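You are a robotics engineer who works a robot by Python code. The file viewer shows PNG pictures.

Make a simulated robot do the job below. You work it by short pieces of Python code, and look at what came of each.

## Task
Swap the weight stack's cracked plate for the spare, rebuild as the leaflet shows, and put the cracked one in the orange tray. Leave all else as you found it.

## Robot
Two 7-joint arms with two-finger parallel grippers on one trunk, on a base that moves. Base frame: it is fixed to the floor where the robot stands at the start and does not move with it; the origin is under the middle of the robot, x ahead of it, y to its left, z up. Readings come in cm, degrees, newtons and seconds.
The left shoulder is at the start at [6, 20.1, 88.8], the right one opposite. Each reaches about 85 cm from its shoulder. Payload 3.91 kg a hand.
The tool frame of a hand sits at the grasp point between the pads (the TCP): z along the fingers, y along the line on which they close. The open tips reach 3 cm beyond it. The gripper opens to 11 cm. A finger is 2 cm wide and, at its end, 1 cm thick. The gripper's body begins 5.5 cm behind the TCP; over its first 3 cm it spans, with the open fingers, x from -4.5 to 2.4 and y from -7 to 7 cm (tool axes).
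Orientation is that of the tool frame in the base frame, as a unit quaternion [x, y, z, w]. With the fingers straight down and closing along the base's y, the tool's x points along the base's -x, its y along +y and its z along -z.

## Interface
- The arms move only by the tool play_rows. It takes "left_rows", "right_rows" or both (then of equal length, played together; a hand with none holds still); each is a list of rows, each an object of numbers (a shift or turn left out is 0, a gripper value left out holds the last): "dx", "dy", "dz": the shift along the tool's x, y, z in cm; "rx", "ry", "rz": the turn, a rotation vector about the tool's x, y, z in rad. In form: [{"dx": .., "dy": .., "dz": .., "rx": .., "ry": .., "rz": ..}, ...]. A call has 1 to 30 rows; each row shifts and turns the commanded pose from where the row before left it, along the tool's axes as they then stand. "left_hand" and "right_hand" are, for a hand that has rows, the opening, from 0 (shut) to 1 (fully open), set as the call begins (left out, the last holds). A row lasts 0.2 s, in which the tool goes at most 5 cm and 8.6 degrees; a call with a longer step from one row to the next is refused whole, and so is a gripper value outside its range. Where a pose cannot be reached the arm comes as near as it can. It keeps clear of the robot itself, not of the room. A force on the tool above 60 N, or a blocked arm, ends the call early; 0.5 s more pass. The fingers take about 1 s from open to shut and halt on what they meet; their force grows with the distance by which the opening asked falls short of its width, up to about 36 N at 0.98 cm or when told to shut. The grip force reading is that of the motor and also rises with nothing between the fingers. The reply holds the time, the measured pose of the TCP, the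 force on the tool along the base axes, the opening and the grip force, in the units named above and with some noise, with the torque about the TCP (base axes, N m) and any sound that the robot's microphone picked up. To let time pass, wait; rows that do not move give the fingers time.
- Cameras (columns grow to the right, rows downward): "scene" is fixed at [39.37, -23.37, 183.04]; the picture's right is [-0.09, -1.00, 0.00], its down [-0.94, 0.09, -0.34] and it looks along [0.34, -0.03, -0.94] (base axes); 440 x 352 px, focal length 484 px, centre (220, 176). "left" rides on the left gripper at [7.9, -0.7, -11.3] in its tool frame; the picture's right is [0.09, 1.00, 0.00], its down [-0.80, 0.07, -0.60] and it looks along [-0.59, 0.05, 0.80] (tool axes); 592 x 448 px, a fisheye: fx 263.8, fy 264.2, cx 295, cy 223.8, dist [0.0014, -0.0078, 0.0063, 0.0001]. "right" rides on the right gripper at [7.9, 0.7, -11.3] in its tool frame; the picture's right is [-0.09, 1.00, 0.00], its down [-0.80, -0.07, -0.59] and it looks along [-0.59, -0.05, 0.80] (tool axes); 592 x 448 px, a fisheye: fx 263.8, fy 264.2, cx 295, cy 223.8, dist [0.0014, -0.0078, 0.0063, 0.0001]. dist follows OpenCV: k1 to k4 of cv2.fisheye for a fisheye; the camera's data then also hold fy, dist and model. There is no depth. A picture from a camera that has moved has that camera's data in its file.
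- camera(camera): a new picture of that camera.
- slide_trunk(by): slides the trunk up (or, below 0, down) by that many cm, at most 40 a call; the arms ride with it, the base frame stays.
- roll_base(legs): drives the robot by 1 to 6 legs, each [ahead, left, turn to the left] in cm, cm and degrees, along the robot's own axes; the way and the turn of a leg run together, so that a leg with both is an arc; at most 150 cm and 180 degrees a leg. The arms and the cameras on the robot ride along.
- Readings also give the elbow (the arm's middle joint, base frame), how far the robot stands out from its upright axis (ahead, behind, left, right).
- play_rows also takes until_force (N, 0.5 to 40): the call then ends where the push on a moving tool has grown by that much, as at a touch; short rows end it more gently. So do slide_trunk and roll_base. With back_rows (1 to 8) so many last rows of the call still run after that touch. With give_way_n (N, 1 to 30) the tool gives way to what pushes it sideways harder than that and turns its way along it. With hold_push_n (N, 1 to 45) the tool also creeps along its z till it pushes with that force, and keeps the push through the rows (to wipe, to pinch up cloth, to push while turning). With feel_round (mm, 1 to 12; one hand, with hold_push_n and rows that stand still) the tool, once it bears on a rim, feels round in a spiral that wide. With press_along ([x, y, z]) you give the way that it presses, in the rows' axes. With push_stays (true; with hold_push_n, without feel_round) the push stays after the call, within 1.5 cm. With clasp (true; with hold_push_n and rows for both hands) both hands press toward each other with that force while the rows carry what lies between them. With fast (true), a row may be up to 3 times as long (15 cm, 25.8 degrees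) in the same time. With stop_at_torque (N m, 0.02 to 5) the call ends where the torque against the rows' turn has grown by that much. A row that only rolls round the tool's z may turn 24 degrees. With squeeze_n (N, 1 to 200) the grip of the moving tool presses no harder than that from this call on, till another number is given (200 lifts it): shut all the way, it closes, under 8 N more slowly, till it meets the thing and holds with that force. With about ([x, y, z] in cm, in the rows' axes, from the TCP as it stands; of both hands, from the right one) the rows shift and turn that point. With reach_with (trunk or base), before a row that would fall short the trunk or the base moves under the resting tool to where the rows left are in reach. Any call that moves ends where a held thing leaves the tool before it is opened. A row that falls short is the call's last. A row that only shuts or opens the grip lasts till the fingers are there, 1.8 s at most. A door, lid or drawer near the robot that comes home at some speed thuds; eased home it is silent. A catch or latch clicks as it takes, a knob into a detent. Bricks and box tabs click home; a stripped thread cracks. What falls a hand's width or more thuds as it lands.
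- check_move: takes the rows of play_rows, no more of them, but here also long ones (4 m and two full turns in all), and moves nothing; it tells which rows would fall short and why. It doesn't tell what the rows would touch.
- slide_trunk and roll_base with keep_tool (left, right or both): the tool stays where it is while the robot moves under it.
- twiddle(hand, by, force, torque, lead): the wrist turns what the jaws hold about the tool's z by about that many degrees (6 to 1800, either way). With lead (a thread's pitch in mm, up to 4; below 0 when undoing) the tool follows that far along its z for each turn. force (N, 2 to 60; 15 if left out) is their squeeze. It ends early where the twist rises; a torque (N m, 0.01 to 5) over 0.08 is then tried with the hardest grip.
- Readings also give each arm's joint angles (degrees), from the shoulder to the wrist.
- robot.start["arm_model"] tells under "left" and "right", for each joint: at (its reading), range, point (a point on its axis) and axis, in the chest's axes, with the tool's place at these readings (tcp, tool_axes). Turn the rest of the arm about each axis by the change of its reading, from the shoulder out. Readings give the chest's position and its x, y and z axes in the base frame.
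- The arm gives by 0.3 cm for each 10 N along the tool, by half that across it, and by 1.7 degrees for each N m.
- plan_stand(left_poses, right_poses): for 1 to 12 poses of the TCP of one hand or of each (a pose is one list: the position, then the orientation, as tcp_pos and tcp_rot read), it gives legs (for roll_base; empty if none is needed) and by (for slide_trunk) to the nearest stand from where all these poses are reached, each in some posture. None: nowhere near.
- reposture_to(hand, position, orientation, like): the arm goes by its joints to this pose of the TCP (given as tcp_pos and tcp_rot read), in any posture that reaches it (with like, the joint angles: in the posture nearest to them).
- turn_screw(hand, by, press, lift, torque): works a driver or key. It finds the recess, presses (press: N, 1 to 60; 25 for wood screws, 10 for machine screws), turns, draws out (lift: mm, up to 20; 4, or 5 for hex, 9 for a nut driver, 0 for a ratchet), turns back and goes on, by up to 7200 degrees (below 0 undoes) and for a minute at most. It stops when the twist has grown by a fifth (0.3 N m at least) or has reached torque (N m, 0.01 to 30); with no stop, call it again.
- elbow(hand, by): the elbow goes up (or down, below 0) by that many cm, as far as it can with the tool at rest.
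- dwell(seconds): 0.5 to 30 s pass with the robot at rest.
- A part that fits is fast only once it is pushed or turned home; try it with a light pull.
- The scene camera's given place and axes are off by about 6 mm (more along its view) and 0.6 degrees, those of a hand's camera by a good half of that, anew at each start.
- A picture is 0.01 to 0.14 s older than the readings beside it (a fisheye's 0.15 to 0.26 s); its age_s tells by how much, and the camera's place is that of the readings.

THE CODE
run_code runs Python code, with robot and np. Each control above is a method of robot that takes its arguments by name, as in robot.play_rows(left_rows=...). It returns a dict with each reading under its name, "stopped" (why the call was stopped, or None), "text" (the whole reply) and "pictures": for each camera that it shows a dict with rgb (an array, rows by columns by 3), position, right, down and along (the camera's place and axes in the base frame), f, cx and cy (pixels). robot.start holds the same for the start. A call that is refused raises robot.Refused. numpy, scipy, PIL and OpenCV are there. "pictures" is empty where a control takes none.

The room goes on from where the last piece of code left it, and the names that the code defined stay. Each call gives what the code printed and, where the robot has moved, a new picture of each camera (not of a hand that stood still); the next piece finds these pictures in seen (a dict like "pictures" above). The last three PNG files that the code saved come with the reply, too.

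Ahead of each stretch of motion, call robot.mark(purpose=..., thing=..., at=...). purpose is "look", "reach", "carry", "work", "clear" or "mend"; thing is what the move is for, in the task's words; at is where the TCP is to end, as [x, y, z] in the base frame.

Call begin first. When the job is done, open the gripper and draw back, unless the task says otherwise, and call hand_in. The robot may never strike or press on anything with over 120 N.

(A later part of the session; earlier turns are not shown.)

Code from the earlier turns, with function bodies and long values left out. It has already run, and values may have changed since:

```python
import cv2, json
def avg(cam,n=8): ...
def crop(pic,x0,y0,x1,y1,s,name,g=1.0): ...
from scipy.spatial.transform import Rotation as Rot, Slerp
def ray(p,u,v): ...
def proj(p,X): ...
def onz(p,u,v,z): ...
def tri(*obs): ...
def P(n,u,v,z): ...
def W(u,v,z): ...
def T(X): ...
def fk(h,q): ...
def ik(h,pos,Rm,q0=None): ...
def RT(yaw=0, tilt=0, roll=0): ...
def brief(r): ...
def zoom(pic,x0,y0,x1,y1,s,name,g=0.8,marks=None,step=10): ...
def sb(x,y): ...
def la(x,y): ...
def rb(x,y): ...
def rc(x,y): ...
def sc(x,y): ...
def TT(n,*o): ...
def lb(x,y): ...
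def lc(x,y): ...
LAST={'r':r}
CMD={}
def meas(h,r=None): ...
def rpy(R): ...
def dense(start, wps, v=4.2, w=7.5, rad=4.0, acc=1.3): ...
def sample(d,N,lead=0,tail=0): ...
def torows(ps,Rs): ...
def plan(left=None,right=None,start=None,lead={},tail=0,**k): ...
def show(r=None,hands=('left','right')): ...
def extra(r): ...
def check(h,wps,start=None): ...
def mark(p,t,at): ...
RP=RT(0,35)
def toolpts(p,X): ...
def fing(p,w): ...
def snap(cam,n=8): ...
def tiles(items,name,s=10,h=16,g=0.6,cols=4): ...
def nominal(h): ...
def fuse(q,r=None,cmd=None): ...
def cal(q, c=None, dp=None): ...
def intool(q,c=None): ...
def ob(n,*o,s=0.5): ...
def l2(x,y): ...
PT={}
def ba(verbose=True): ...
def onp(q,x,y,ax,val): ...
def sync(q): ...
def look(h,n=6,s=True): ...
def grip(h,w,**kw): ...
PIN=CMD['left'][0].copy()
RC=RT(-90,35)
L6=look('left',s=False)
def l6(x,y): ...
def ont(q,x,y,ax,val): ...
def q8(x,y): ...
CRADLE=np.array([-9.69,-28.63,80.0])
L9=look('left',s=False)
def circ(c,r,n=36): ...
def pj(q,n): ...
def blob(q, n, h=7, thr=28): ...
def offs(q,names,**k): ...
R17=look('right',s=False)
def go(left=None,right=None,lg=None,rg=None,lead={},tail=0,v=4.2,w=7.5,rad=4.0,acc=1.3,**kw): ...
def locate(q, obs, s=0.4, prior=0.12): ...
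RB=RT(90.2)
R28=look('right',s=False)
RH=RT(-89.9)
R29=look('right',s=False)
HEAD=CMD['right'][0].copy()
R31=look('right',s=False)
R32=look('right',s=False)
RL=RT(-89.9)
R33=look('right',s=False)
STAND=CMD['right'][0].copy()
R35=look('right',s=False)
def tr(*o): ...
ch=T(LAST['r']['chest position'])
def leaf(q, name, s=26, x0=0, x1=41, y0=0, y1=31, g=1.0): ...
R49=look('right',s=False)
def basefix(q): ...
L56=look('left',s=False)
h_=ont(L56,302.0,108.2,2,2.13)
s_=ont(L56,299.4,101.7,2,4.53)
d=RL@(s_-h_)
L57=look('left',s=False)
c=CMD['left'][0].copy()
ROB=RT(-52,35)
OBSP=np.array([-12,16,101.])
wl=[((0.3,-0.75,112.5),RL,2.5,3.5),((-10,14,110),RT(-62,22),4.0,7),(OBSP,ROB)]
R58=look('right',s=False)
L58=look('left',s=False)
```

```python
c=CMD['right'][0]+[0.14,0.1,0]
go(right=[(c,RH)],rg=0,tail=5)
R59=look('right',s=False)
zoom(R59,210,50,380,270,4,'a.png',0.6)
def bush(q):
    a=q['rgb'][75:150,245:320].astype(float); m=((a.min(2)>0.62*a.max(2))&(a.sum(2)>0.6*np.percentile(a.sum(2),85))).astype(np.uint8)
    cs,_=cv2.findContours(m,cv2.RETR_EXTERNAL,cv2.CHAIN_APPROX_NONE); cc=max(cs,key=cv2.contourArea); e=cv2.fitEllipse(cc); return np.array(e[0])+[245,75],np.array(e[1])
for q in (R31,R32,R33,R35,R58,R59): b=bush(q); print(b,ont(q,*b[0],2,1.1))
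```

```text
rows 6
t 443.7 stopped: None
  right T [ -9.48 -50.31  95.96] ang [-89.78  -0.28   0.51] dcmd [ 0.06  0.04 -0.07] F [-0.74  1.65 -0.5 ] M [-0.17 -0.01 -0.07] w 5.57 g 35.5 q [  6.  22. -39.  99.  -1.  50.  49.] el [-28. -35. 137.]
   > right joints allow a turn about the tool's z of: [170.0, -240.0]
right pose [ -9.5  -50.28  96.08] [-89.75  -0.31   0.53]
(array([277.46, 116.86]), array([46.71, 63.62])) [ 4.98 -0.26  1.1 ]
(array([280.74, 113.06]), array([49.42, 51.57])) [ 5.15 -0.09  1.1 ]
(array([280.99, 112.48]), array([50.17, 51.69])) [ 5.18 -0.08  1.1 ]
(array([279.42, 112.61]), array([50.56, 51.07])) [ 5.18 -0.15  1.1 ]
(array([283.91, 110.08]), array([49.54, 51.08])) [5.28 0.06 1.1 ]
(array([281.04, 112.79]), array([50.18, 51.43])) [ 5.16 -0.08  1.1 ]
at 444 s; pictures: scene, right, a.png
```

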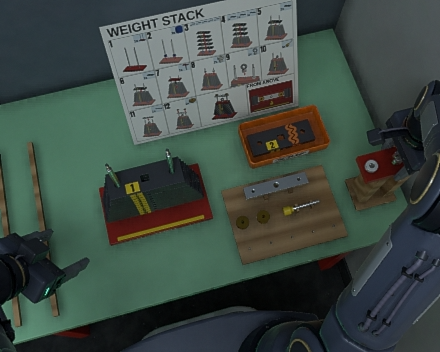

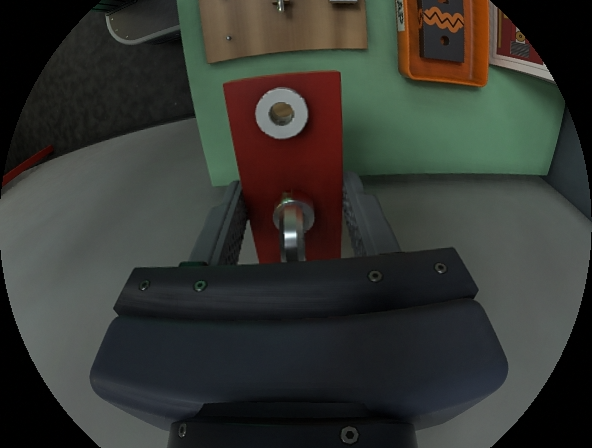

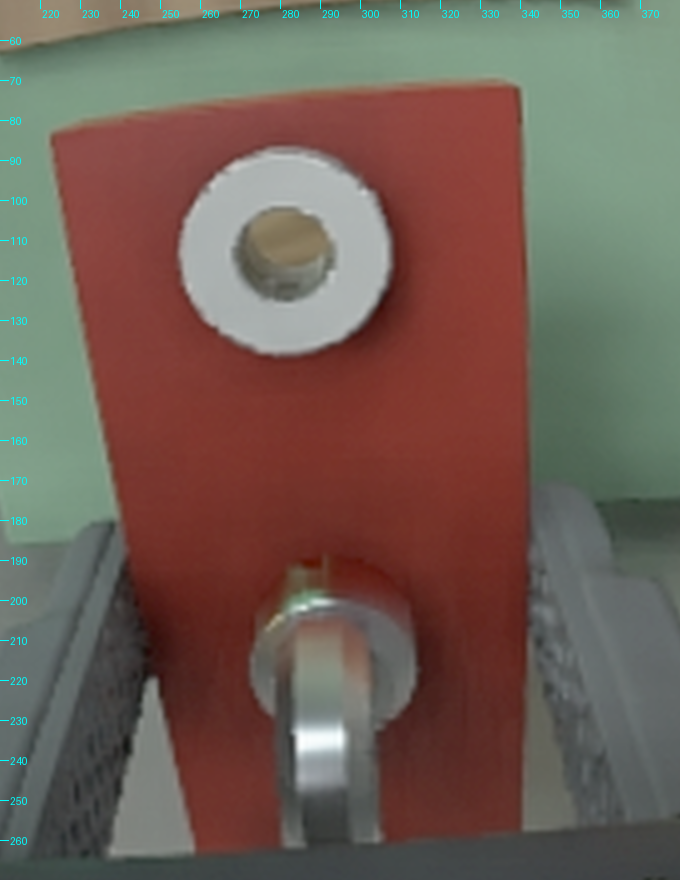

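```python
RH2=Rot.from_euler('x',0.25,degrees=True).as_matrix()@RH
c=CMD['right'][0]
mark('carry','head plate',HEAD)
go(right=[(np.r_[c[:2],114.8],RH,2.5,2.2),((-8.5,-1.2,114.6),RH2,4.0,5),((0.36,-1.17,114.4),RH2,2.0,0.7),((0.36,-1.17,113.3),RH2,0.5)],acc=0.8)
R60=look('right',s=False); L60=look('left',12,s=False); S60=snap('scene',10)
print(bush(R60))
zoom(L60,250,190,320,260,12,'a.png',0.6,proj(cal(L60),[(0.29,-1.26,z) for z in (93.65,94.5,95.5,96.5,97.5)])); zoom(S60,115,145,175,205,14,'b.png',0.5,proj(cal(S60),[(0.29,-1.26,z) for z in (93.65,94.5,96.5,98.5,100.5)]))
tiles([(q,*proj(cal(q),X),[proj(cal(q),X)]) for q in (R32,R60) for X in (PT['baseFL'],PT['strL'],(7.2,10.55,77.15))],'c.png',s=12,h=12,cols=3)
```

```text
rows 29
t 450.6 stopped: None
  right T [  0.33  -1.34 113.44] ang [-89.62  -0.46   0.36] dcmd [-0.03 -0.17  0.14] F [ 0.2   0.57 -9.7 ] M [-0.   -0.02 -0.03] w 5.57 g 36.1 q [-41.  38. -10.  71. -10.  83. 125.] el [-25. -19. 138.]
   > right joints allow a turn about the tool's z of: [90.0, -320.0]
right pose [  0.42  -1.25 113.47] [-89.66  -0.44   0.4 ]
left pose [-11.95  16.11 100.85] [-52.03  20.59 -26.8 ]
(array([283.08, 110.3 ]), array([49.56, 52.02]))
at 451 s; pictures: scene, right, a.png, b.png, c.png
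```

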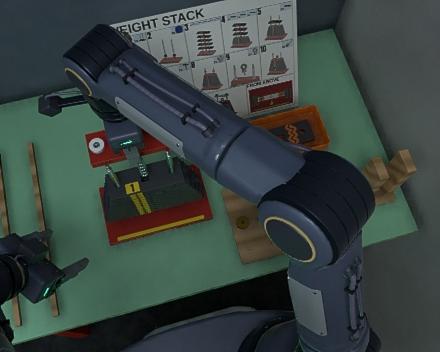

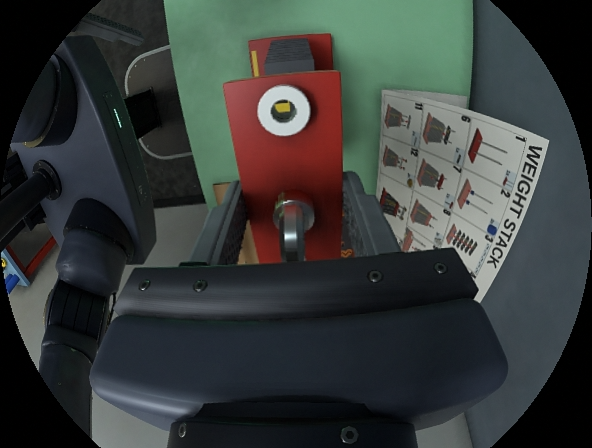

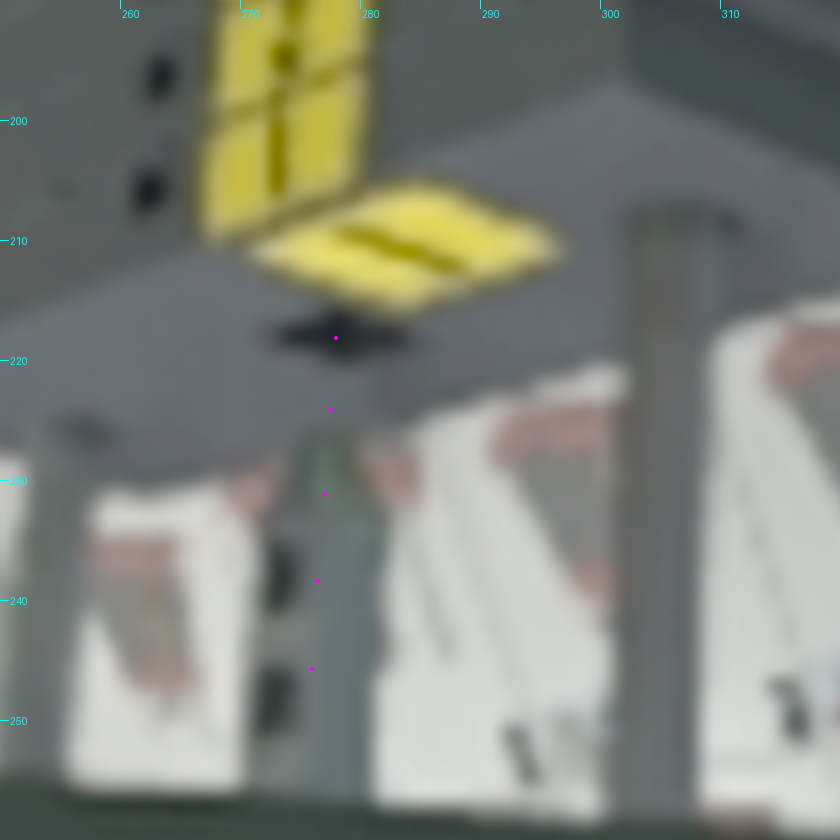

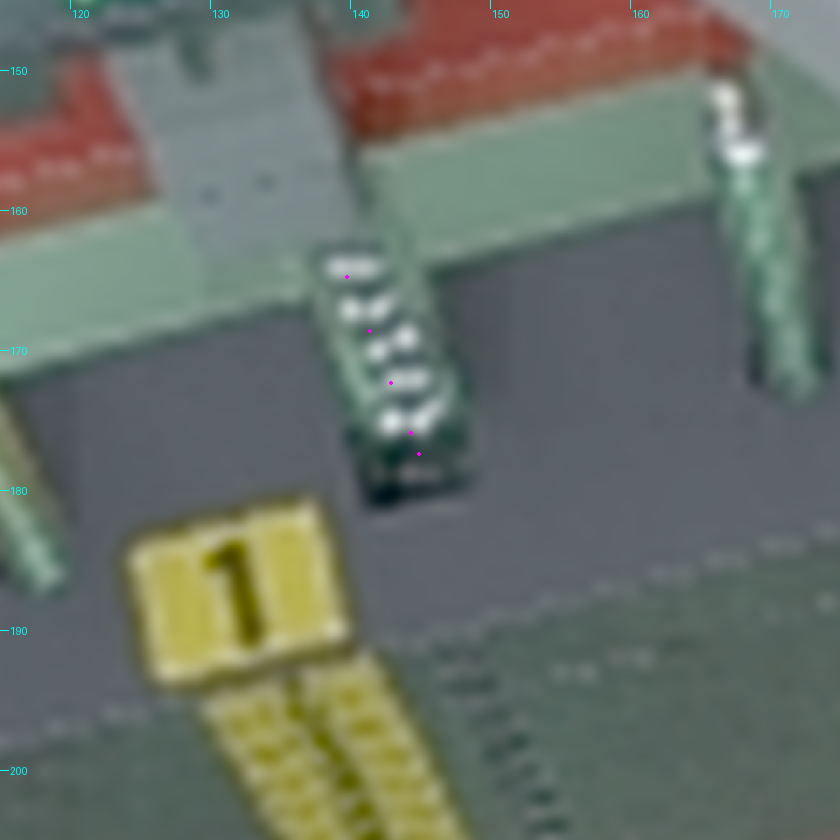

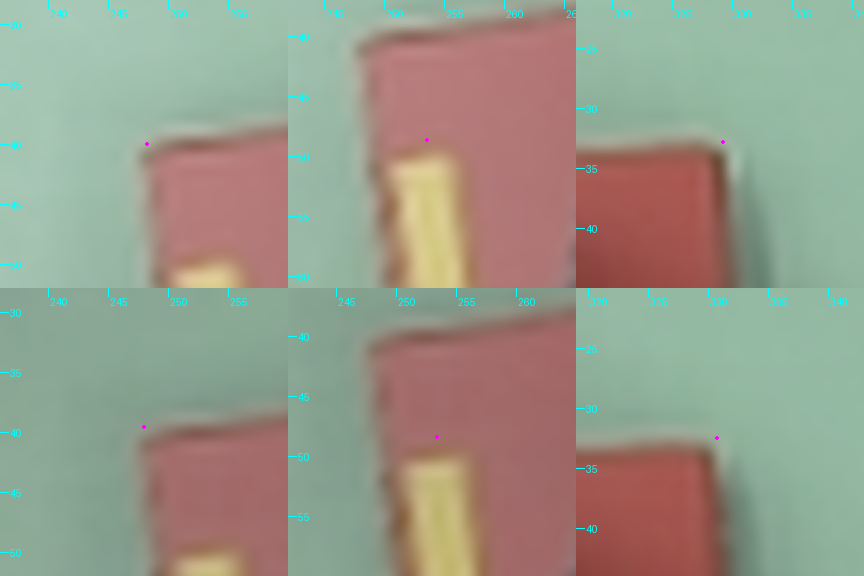

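```python
RH3=Rot.from_euler('y',-0.2,degrees=True).as_matrix()@RH2
c=CMD['right'][0]+[0.0,0.17,0]
go(right=[(c+[0,0,-0.4],RH3,0.4,0.2),(c+[0,0,-2.5],RH3,0.45),(np.r_[c[:2],108.2],RH3,1.0)],acc=0.4,until_force=9)
R61=look('right',s=False); print(bush(R61))
zoom(R61,210,50,350,160,8,'a.png',0.6,proj(cal(R61),[PT['studL']]))
```

```text
rows 11
t 453.5 stopped: None
  right T [  0.19  -0.91 108.52] ang [-89.78  -0.05   0.41] dcmd [-0.17  0.09  0.32] F [  0.82   0.06 -10.2 ] M [0.   0.02 0.01] w 5.57 g 36.0 q [-41.  39. -10.  78. -10.  74. 126.] el [-24. -19. 137.]
   > right joints allow a turn about the tool's z of: [90.0, -330.0]
right pose [  0.22  -0.87 108.48] [-89.8   -0.     0.42]
(array([283.09, 110.36]), array([49.46, 52.01]))
at 454 s; pictures: scene, right, a.png
```

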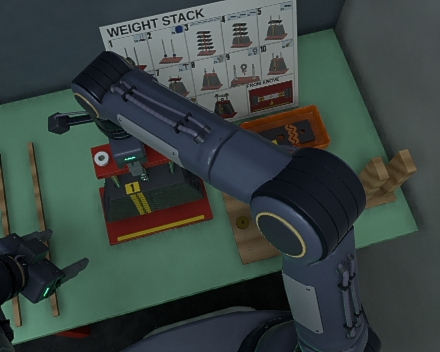

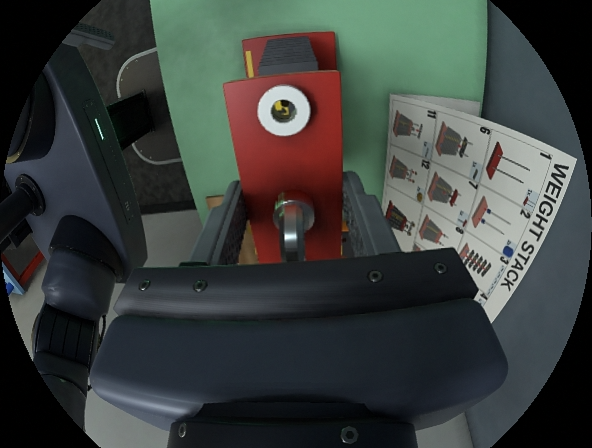

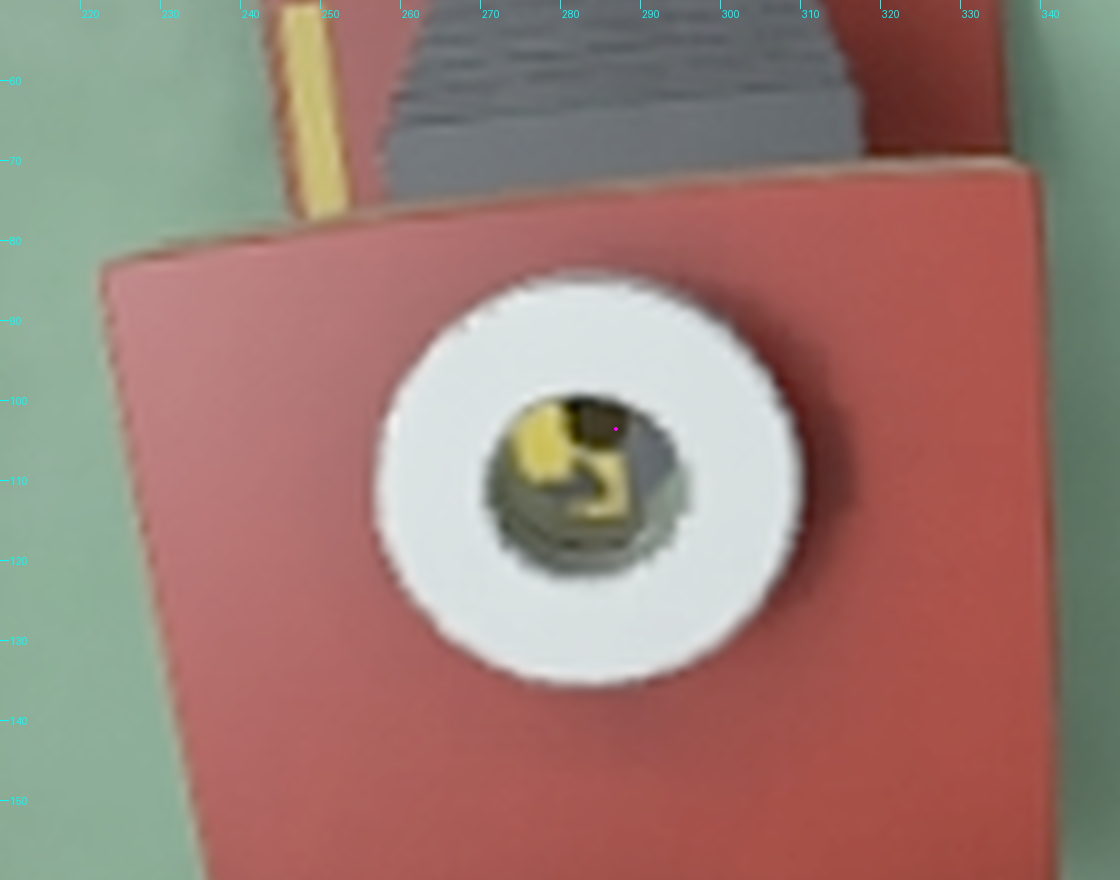

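```python
for zs in (4.1,4.25,4.4): print(ont(R61,284.7,102.0,2,zs))
for zb in (0.9,1.1,1.3): print(ont(R61,283.1,110.3,2,zb),ont(R61,256.8,111,2,zb),ont(R61,310.3,109.5,2,zb), 'orig',ont(R32,280.74,113.06,2,zb))
print(onp(R29,288.4,83.8,2,95.9),onp(R29,274.4,84,2,95.9),onp(R29,302.4,83.4,2,95.9))
print('head edge',ont(R61,222.7,83.3,2,1.75),ont(R61,339.7,71.3,2,1.75), ont(R32,222.5,83,2,1.75),ont(R32,339.6,70.8,2,1.75))
```

```text
[ 5.13 -0.02  4.1 ]
[ 5.1  -0.03  4.25]
[ 5.08 -0.03  4.4 ]
[5.31 0.04 0.9 ] [ 5.42 -1.14  0.9 ] [5.24 1.25 0.9 ] orig [ 5.19 -0.08  0.9 ]
[5.27 0.03 1.1 ] [ 5.38 -1.17  1.1 ] [5.2  1.26 1.1 ] orig [ 5.15 -0.09  1.1 ]
[5.23 0.01 1.3 ] [ 5.34 -1.21  1.3 ] [5.16 1.27 1.3 ] orig [ 5.11 -0.11  1.3 ]
[ 0.29  4.16 95.9 ] [-0.91  4.26 95.9 ] [ 1.49  4.09 95.9 ]
head edge [ 6.88 -2.72  1.75] [6.88 2.78 1.75] [ 6.9  -2.72  1.75] [6.9  2.78 1.75]
at 454 s; pictures: none, as the robot has not moved
```

```python
c=CMD['right'][0]+[-0.02,-0.11,0]
go(right=[(c+[0,0,-0.3],RH3,0.3,0.15),(np.r_[c[:2],104.5],RH3,0.4),(np.r_[c[:2],101.5],RH3,0.8)],acc=0.3,until_force=9)
R62=look('right',s=False); S62=snap('scene',8)
zoom(R62,210,50,380,270,4,'a.png',0.6); zoom(S62,85,125,200,215,9,'b.png',0.5)
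```

```text
rows 16
t 457.3 stopped: None
  right T [  0.22  -1.14 101.84] ang [-89.78   0.03   0.32] dcmd [-0.12 -0.03  0.34] F [ -0.23  -0.77 -11.4 ] M [ 0.04  0.   -0.01] w 5.57 g 35.7 q [-39.  43. -11.  84. -11.  64. 126.] el [-23. -18. 136.]
   > right joints allow a turn about the tool's z of: [90.0, -330.0]
right pose [  0.29  -1.12 101.8 ] [-89.73   0.03   0.38]
at 457 s; pictures: scene, right, a.png, b.png
```

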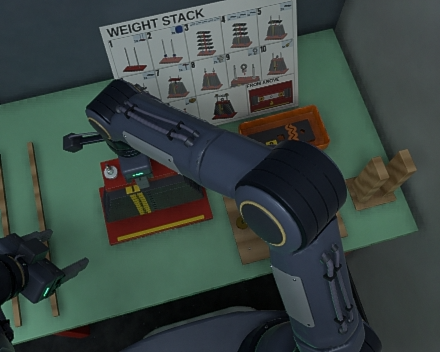

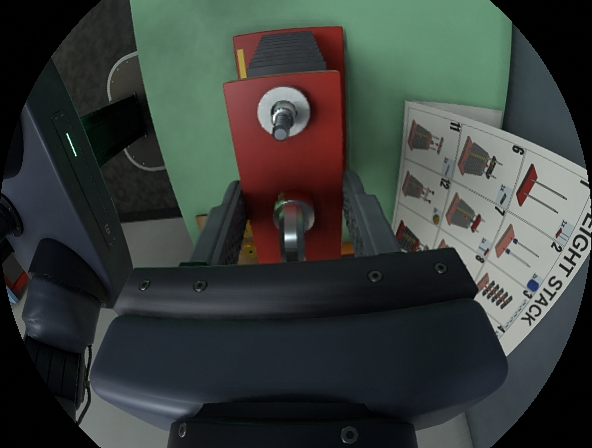

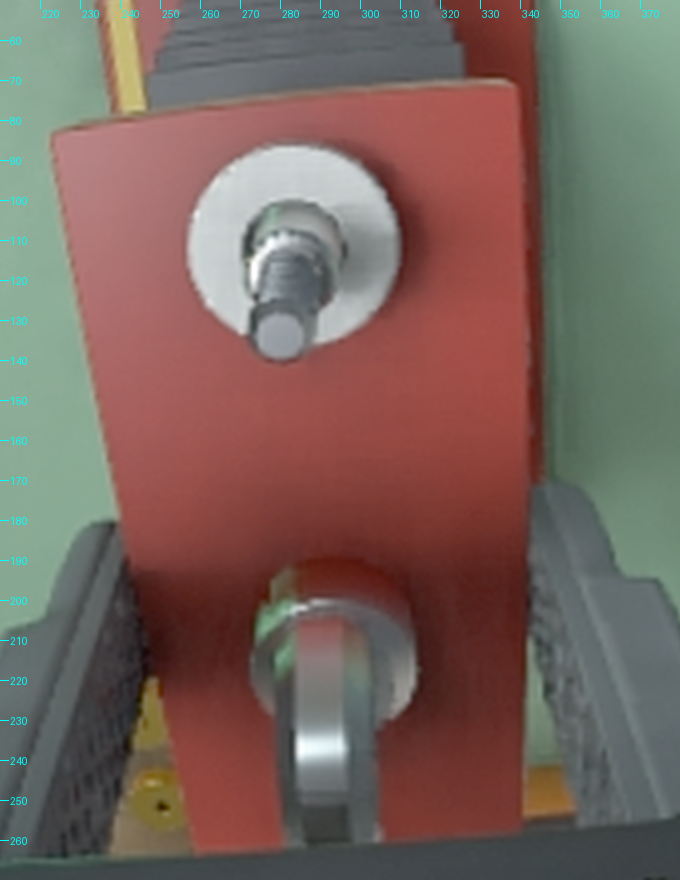

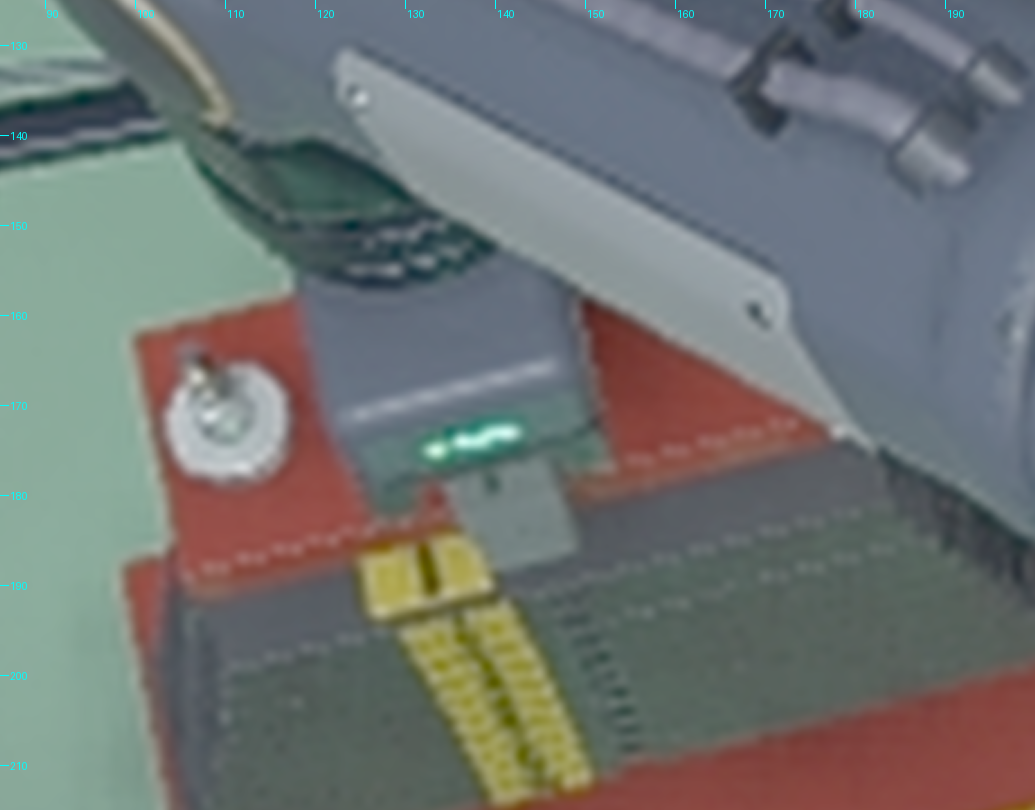

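```python
c=CMD['right'][0].copy()
go(right=[(np.r_[c[:2],97.6],RH3,1.2),(np.r_[c[:2],96.55],RH3,0.25)],acc=0.4,until_force=14,tail=1)
R63=look('right',s=False); L63=look('left',s=False)
zoom(L63,210,150,380,270,7,'a.png',0.6)
```

```text
rows 12
t 460.4 stopped: None
  right T [ 0.3  -0.88 96.91] ang [-89.78  -0.12   0.5 ] dcmd [-0.04  0.23  0.36] F [ 0.02  0.71 -4.3 ] M [0.07 0.12 0.01] w 5.57 g 35.9 q [-38.  47. -11.  87. -10.  56. 126.] el [-21. -17. 135.]
   > right joints allow a turn about the tool's z of: [90.0, -330.0]
right pose [ 0.24 -0.88 97.02] [-89.75  -0.18   0.45]
left pose [-11.97  16.12 100.85] [-52.03  20.6  -26.8 ]
at 460 s; pictures: scene, right, a.png
```

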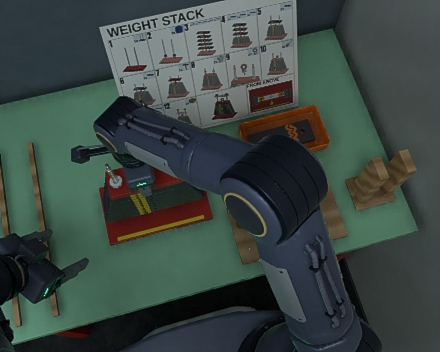

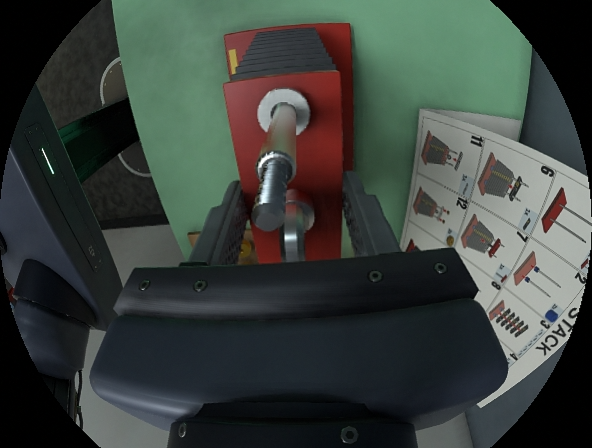

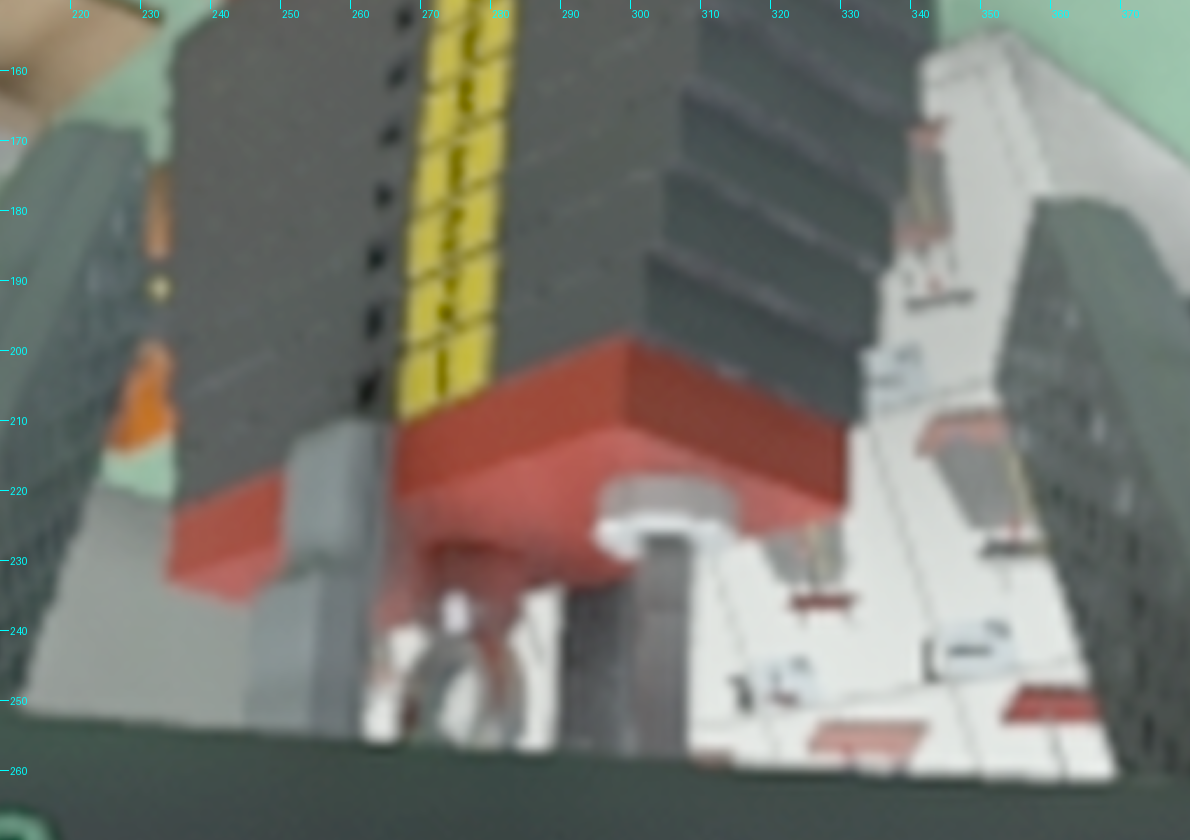

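```python
mark('clear','head plate',(0.34,-1.1,110))
grip('right',7.6)
c=CMD['right'][0].copy()
go(right=[((0.34,-1.1,108.3),RH,2.5)])
R64=look('right',s=False); L64=look('left',s=False)
zoom(R64,210,50,380,270,5,'a.png',0.6); zoom(L64,210,150,380,270,7,'b.png',0.6)
```

```text
t 461.8 stopped: None
  right T [ 0.32 -0.86 96.93] ang [-89.78  -0.28   0.51] dcmd [-0.02  0.25  0.38] F [-0.38 -0.44  0.4 ] M [ 0.01 -0.   -0.01] w 7.56 g 0.0 q [-38.  47. -11.  87. -10.  57. 126.] el [-21. -17. 135.]
   > right joints allow a turn about the tool's z of: [90.0, -330.0]
rows 7
t 463.5 stopped: None
  right T [  0.38  -1.1  108.59] ang [-89.78  -0.46   0.36] dcmd [0.04 0.   0.29] F [ 0.21 -0.54 -0.4 ] M [ 0.01 -0.01  0.01] w 7.56 g 0.1 q [-41.  40. -12.  77. -10.  75. 125.] el [-24. -19. 137.]
   > right joints allow a turn about the tool's z of: [90.0, -330.0]
right pose [  0.41  -1.1  108.67] [-89.76  -0.38   0.41]
left pose [-11.97  16.11 100.86] [-52.03  20.6  -26.8 ]
at 464 s; pictures: scene, right, a.png, b.png
```

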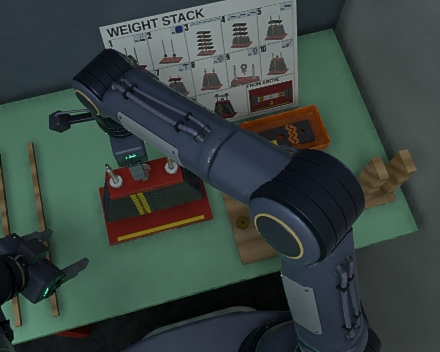

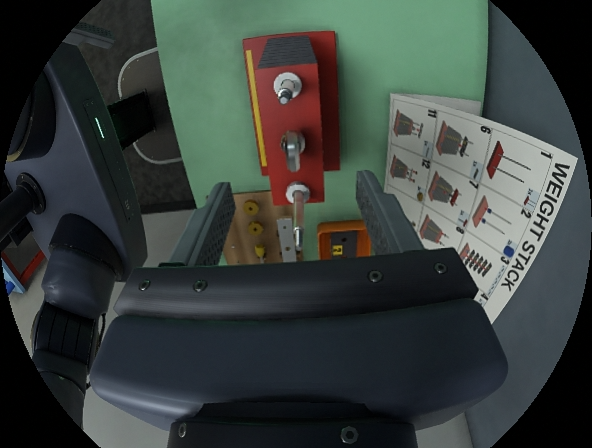

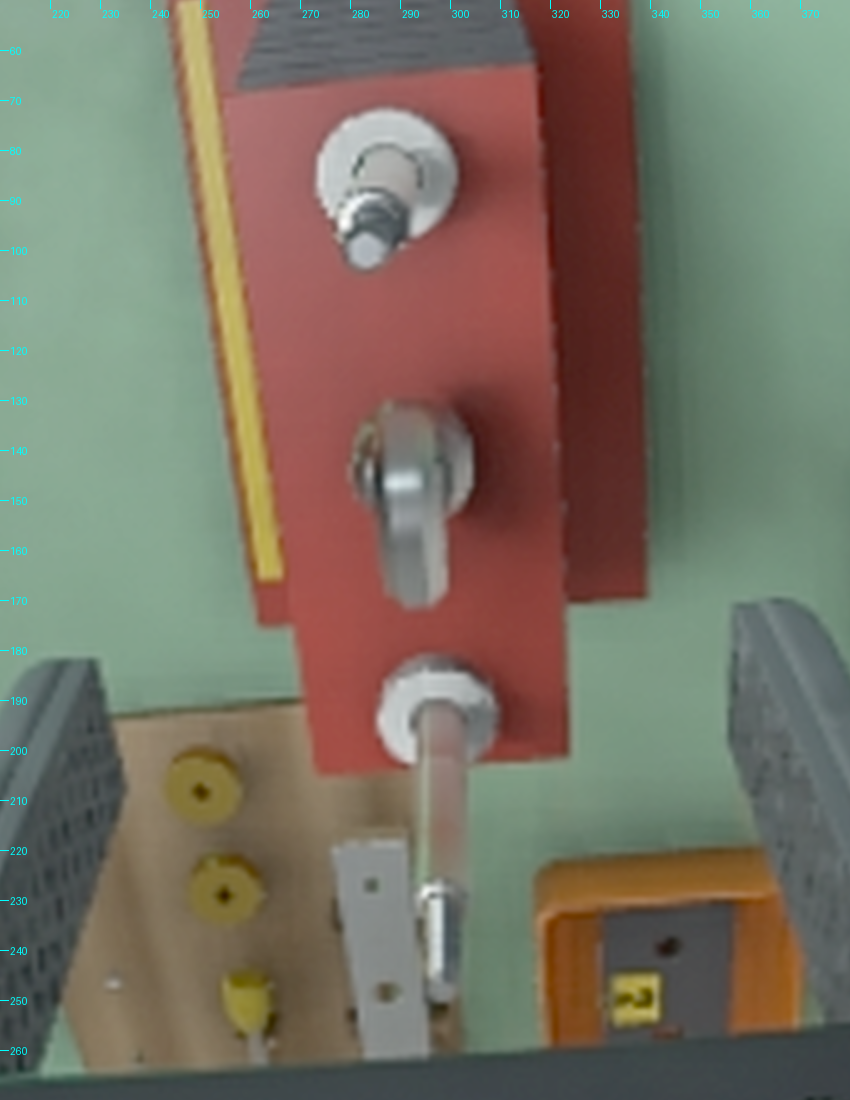

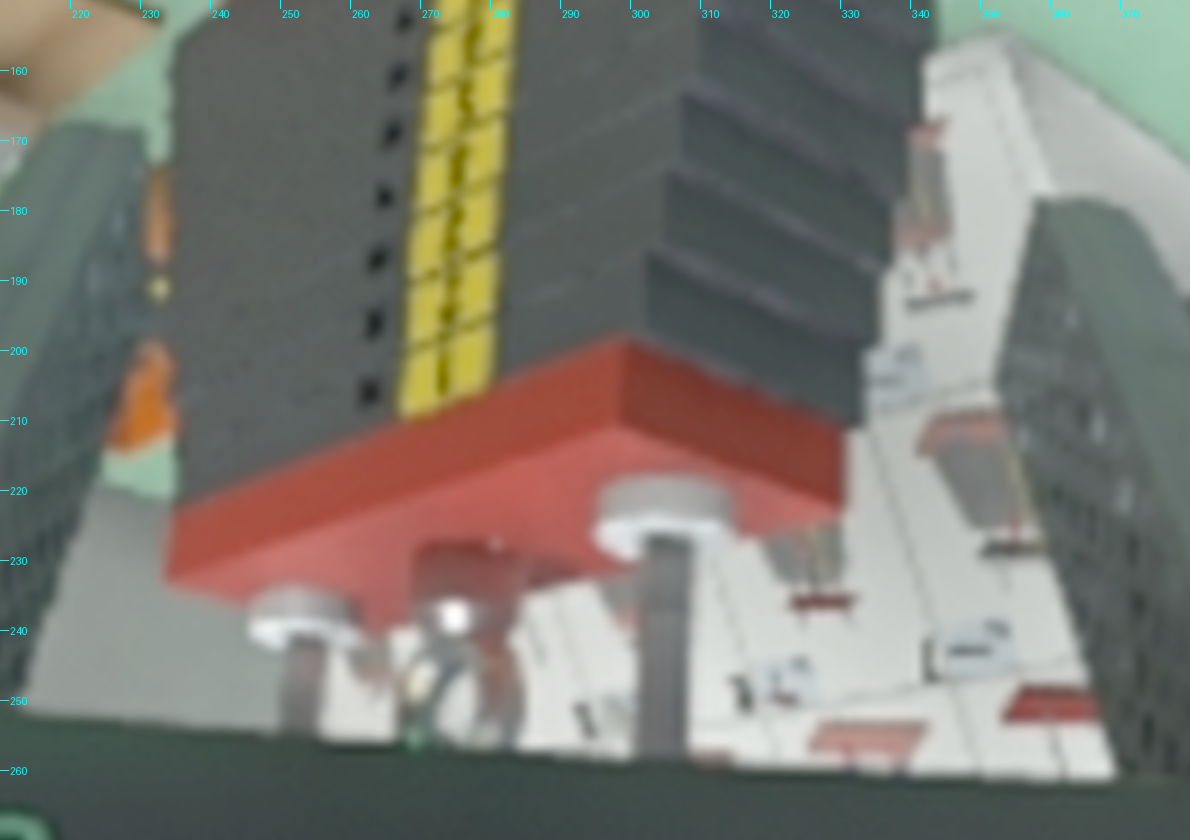

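```python
zoom(R28,355,35,440,205,6,'a.png',0.7); zoom(R49,30,140,110,270,7,'b.png',0.6); zoom(R17,240,0,330,130,7,'c.png',0.6)
```

```text
at 464 s; pictures: a.png, b.png, c.png
```

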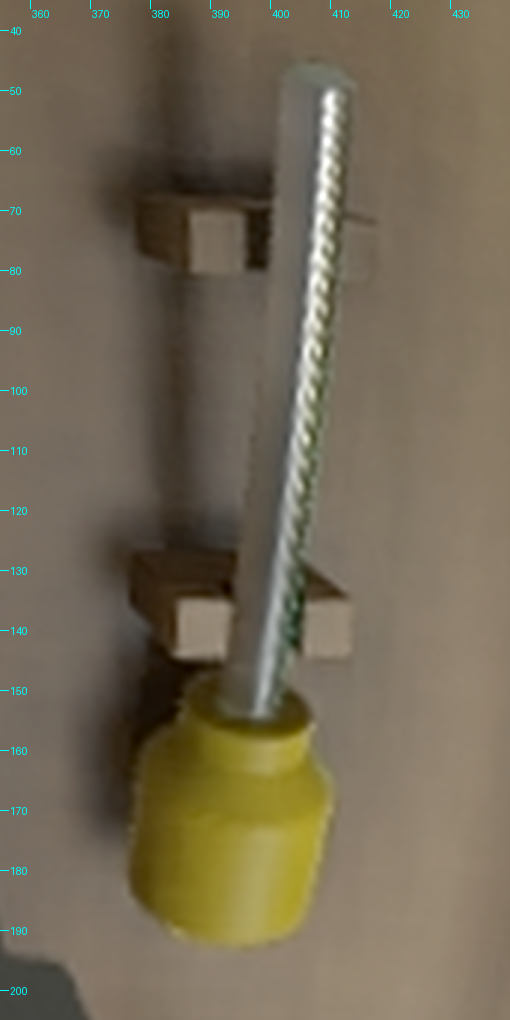

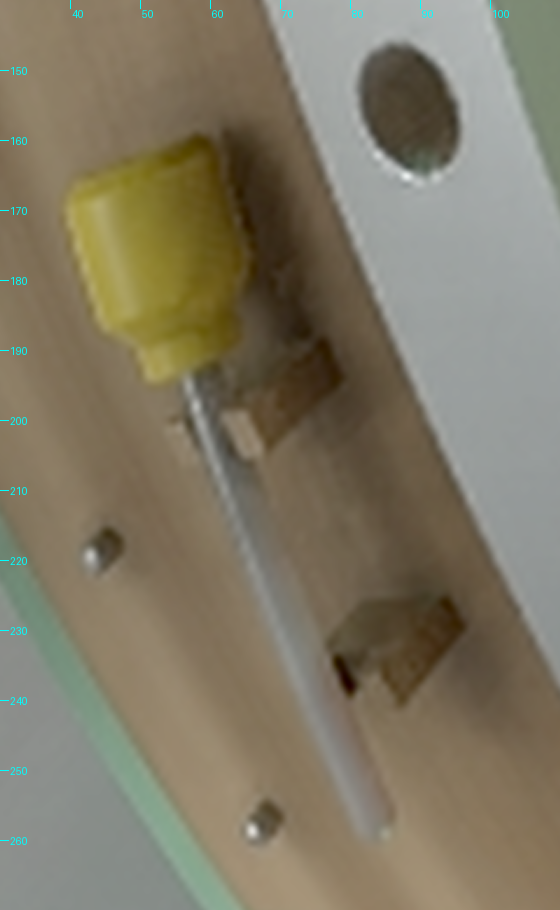

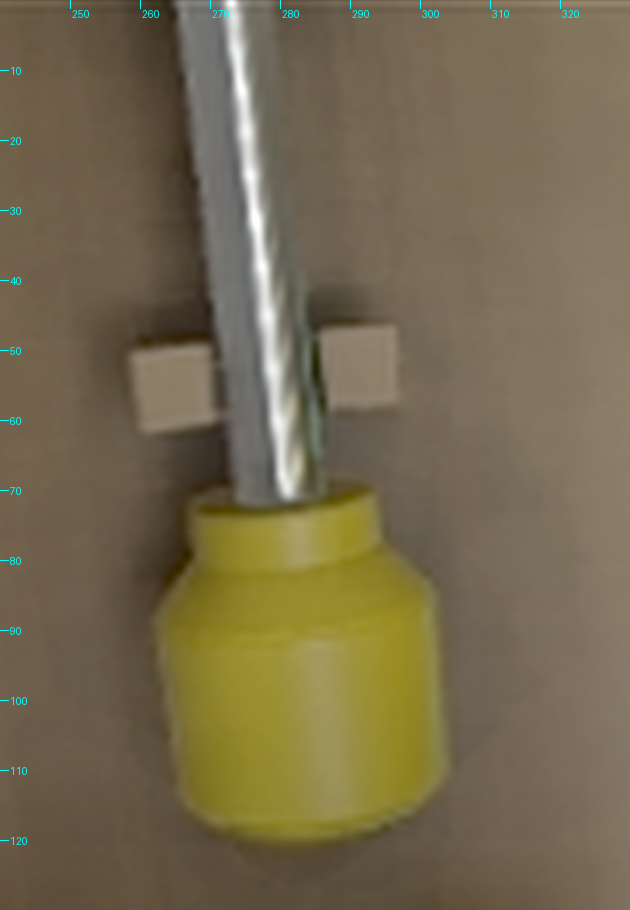

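```python
for q in (R17,R28): locate(q,[(n,blob(q,n)) for n in (('peg1','peg2','peg3') if q is R17 else ('peg2','peg3','peg5'))])
tip=tr((R28,408,47.2),(R49,83.3,258.6),(L9,286.3,237)); col=tr((R28,396.5,152.3),(R49,57.3,191.3),(R17,279.8,70.3)); end=tr((R49,49.5,162.5),(L9,293.6,178.8),(R28,392.5,182.5))
print(tip,col,end); ax=tip[0]-end[0]; print(np.linalg.norm(ax),np.degrees(np.arcsin(ax[2]/np.linalg.norm(ax))),np.degrees(np.arctan2(ax[0],-ax[1])))
print('in hand at first', [ont(L6,x,y,1,0) for x,y in [(294.6,184.5),(287.2,229.3)]])
```

```text
located [ -9.71 -24.21  80.31] [90.    0.11  0.05] res [ 0.1 -0.1 -0.1  0.1 -0.  -0. ]
located [ -3.59 -29.04  80.64] [90.15 -0.25  0.23] res [-0.3 -0.2 -0.1 -0.1  0.8  0.1]
(array([ -9.77, -37.29,  78.85]), array([0.05, 0.08, 0.05])) (array([ -9.71, -31.28,  77.97]), array([0.03, 0.03, 0.01])) (array([ -9.78, -29.05,  77.59]), array([0.1 , 0.07, 0.06]))
8.337008038522157 8.719374610866643 0.09558454985421698
in hand at first [array([0.58, 0.  , 2.27]), array([-7.08,  0.  ,  7.84])]
at 464 s; pictures: none, as the robot has not moved
```

```python
RC2=RT(-90,43.6); PG=np.array([-9.75,-28.48,79.75]); zt=RC2[:,2]
wl=[((-13,-3,98),RT(-72,38)),((-12,-18,90),RC2),(PG-4.5*zt,RC2,2.5)]
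check('left',wl+[(PG,RC2)])
mark('reach','selector pin',PG)
go(right=[((0,-8,114),RT(-60)),((-2,-30,118),RT(30)),((-2,-38,117),RB)],left=wl,lead={'left':10},lg=3.9,rg=4.6,rad=6,w=8.0)
L65=look('left',s=False)
zoom(L65,230,110,360,260,6,'a.png',0.6,proj(cal(L65),[end[0],tip[0],col[0]]))
```

```text
every row is in reach
rows 26
t 469.9 stopped: None
  left T [ -9.76 -25.14  82.93] ang [-89.93   0.15 -43.68] dcmd [-0.01  0.23 -0.08] F [-0.15 -0.89  1.  ] M [0.02 0.01 0.  ] w 3.91 g 0.0 q [-65.  80. -36.  98. -68. -49.  44.] el [-27.  -9. 124.]
  right T [ -1.9  -38.04 117.01] ang [90.38 -0.28  0.51] dcmd [ 0.1  -0.04  0.01] F [-0.28 -0.46  0.4 ] M [0.01 0.01 0.03] w 4.57 g 0.1 q [  7.  13.   2.  77. -20.  88. -96.] el [-33. -35. 139.]
   > left joints allow a turn about the tool's z of: [120.0, -330.0]
   > right joints allow a turn about the tool's z of: [270.0, -80.0]
left pose [ -9.68 -25.14  82.85] [-90.04   0.07 -43.68]
at 470 s; pictures: scene, right, left, a.png
```

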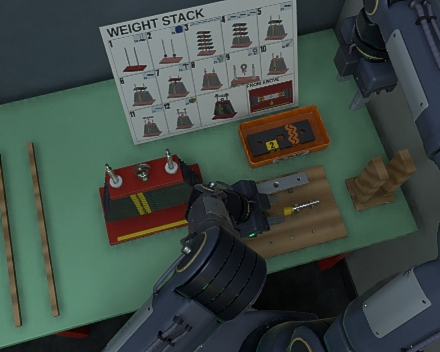

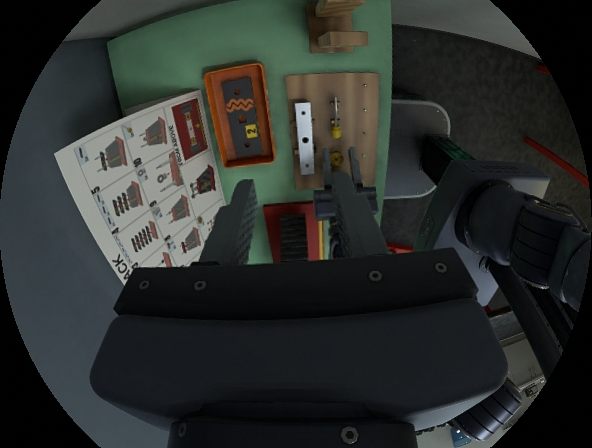

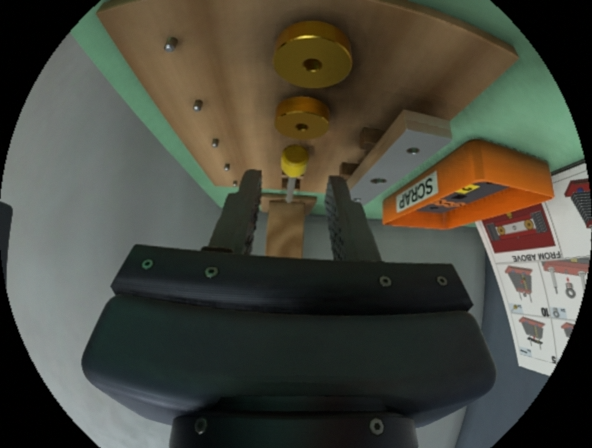

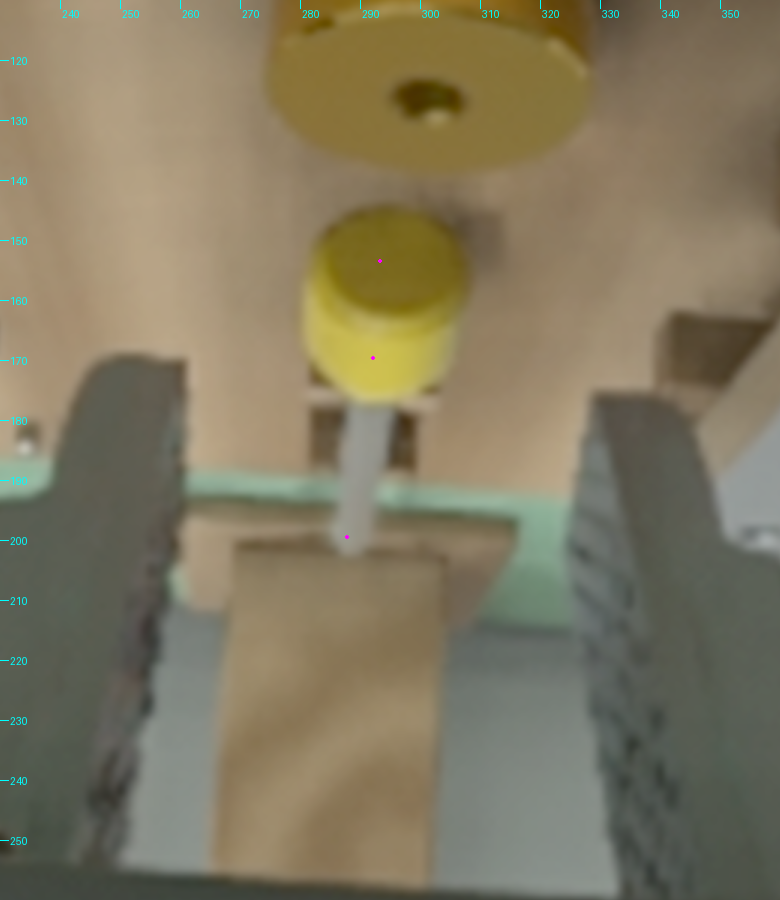

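```python
r=go(left=[(PG+[0.03,-0.08,0.03],RC2,1.0)],acc=0.4,until_force=3)
L66=look('left',s=False)
zoom(L66,240,150,350,260,8,'a.png',0.6,proj(intool(L66),[(0.37+0.85*0.819,0,2.4-0.85*0.574),(0.37-7.5*0.819,0,2.4+7.5*0.574)]))
```

```text
rows 8
t 472.3 stopped: None
  left T [ -9.81 -28.55  79.76] ang [-90.11   0.01 -43.75] dcmd [-0.09  0.01 -0.02] F [ 0.46 -0.89  0.1 ] M [-0.03 -0.01 -0.01] w 3.91 g 0.0 q [-65.  86. -34.  90. -66. -46.  46.] el [-26. -11. 121.]
   > left joints allow a turn about the tool's z of: [90.0, -350.0]
left pose [ -9.76 -28.54  79.82] [-90.14  -0.01 -43.75]
at 472 s; pictures: scene, left, a.png
```

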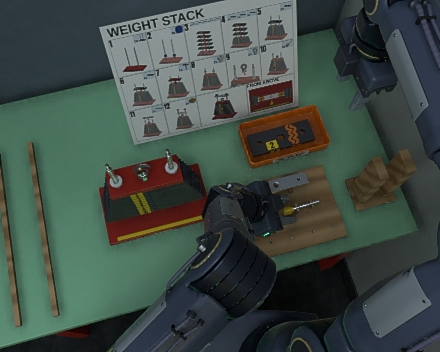

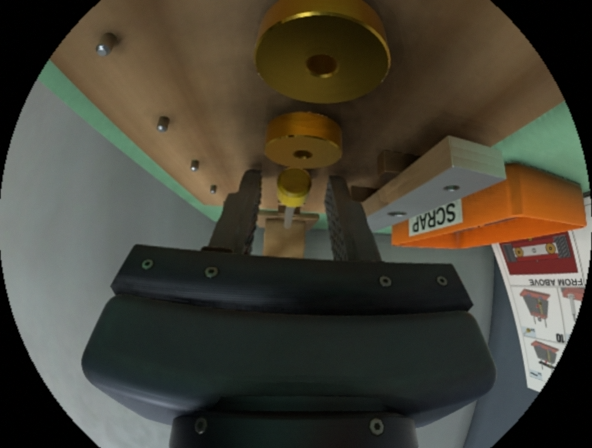

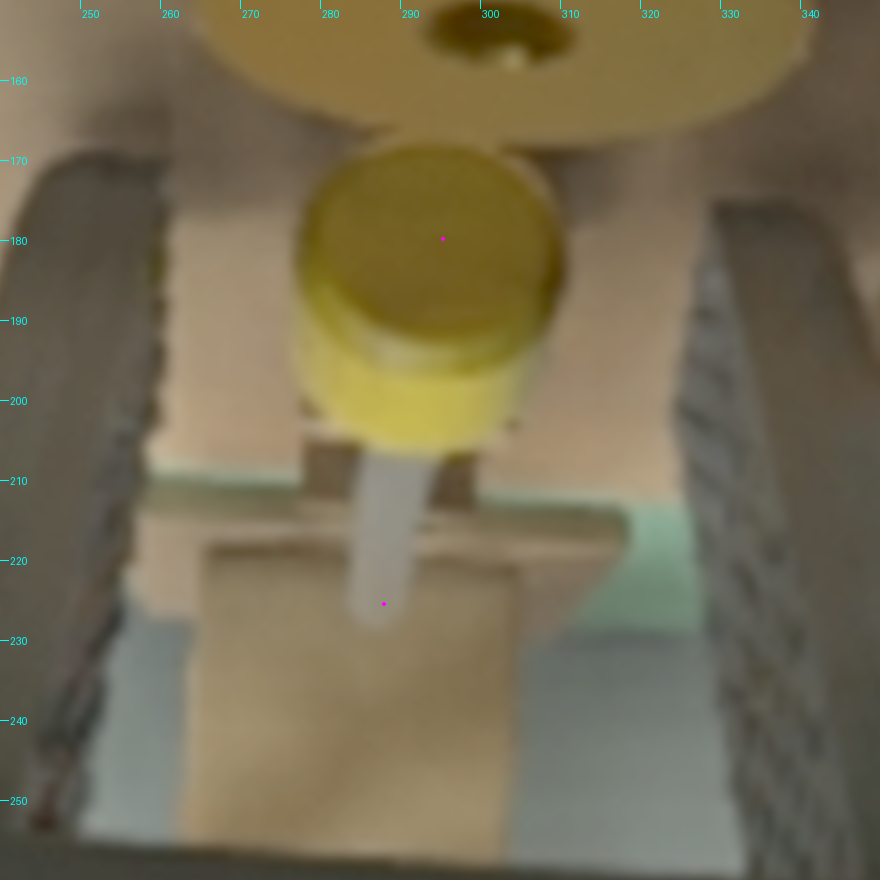

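```python
grip('left',0)
L67=look('left',s=False)
zoom(L67,240,150,350,260,8,'a.png',0.6)
c=CMD['left'][0].copy(); PI0=np.array([-12.5,-1.28,89.35])
wl=[(c+[0,0.6,3.5],RC2,1.5,2),((-13.5,-16,88),RT(-48,37),4,6),((-14,-3,89.3),RT(-5,35),3,2),(PI0,RP,1.0)]
pl=plan(left=wl); ps,Rs=pl['left']; print(len(ps)); print(robot.check_move(left_rows=torows(ps,Rs))['text'])
q=np.array(LAST['r']['left_joint angles'])
for p,R in list(zip(ps,Rs))[::3]+[(ps[-1],Rs[-1]),(PI0+[7.3,0,0],RP)]:
    q,e=ik('left',p-ch,R,q); print(p.round(1),round(e,2),q.round(0),(fk('left',q)[2][3]+ch).round(0))
```

```text
t 473.1 stopped: None
  left T [ -9.68 -28.39  79.7 ] ang [-90.07  -0.03 -43.64] dcmd [ 0.04  0.17 -0.08] F [ 0.31  0.05 -0.4 ] M [-0.02 -0.01  0.  ] w 1.85 g 35.8 q [-65.  86. -34.  90. -66. -46.  46.] el [-26. -10. 121.]
   > left joints allow a turn about the tool's z of: [90.0, -350.0]
left pose [ -9.65 -28.41  79.76] [-90.09  -0.01 -43.63]
19
every row is in reach
[ -9.7 -28.6  79.8] 0.0 [-65.  86. -33.  90. -66. -46.  47.] [-26. -11. 121.]
[ -9.9 -27.5  83.1] 0.0 [-67.  80. -35.  95. -68. -46.  50.] [-27. -10. 124.]
[-11.5 -22.3  85.5] 0.0 [-76.  74. -38. 110. -53. -39.  51.] [-32.  -9. 128.]
[-13.1 -15.9  87.6] 0.0 [-86.  68. -42. 124. -39. -30.  59.] [-38.  -8. 130.]
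[-13.8  -9.3  88.7] 0.0 [-92.  66. -45. 132. -27. -20.  68.] [-41.  -7. 131.]
[-13.8  -3.5  89.2] 0.0 [-94.  65. -47. 136. -19. -12.  75.] [-42.  -6. 132.]
[-12.5  -1.3  89.4] 0.0 [-91.  64. -49. 136. -18.  -9.  76.] [-41.  -6. 132.]
[-12.5  -1.3  89.4] 0.0 [-91.  64. -49. 136. -18.  -9.  76.] [-41.  -6. 132.]
[-5.2 -1.3 89.4] 0.0 [-77.  63. -48. 125. -25.  -7.  72.] [-34.  -5. 132.]
at 473 s; pictures: scene, left, a.png
```

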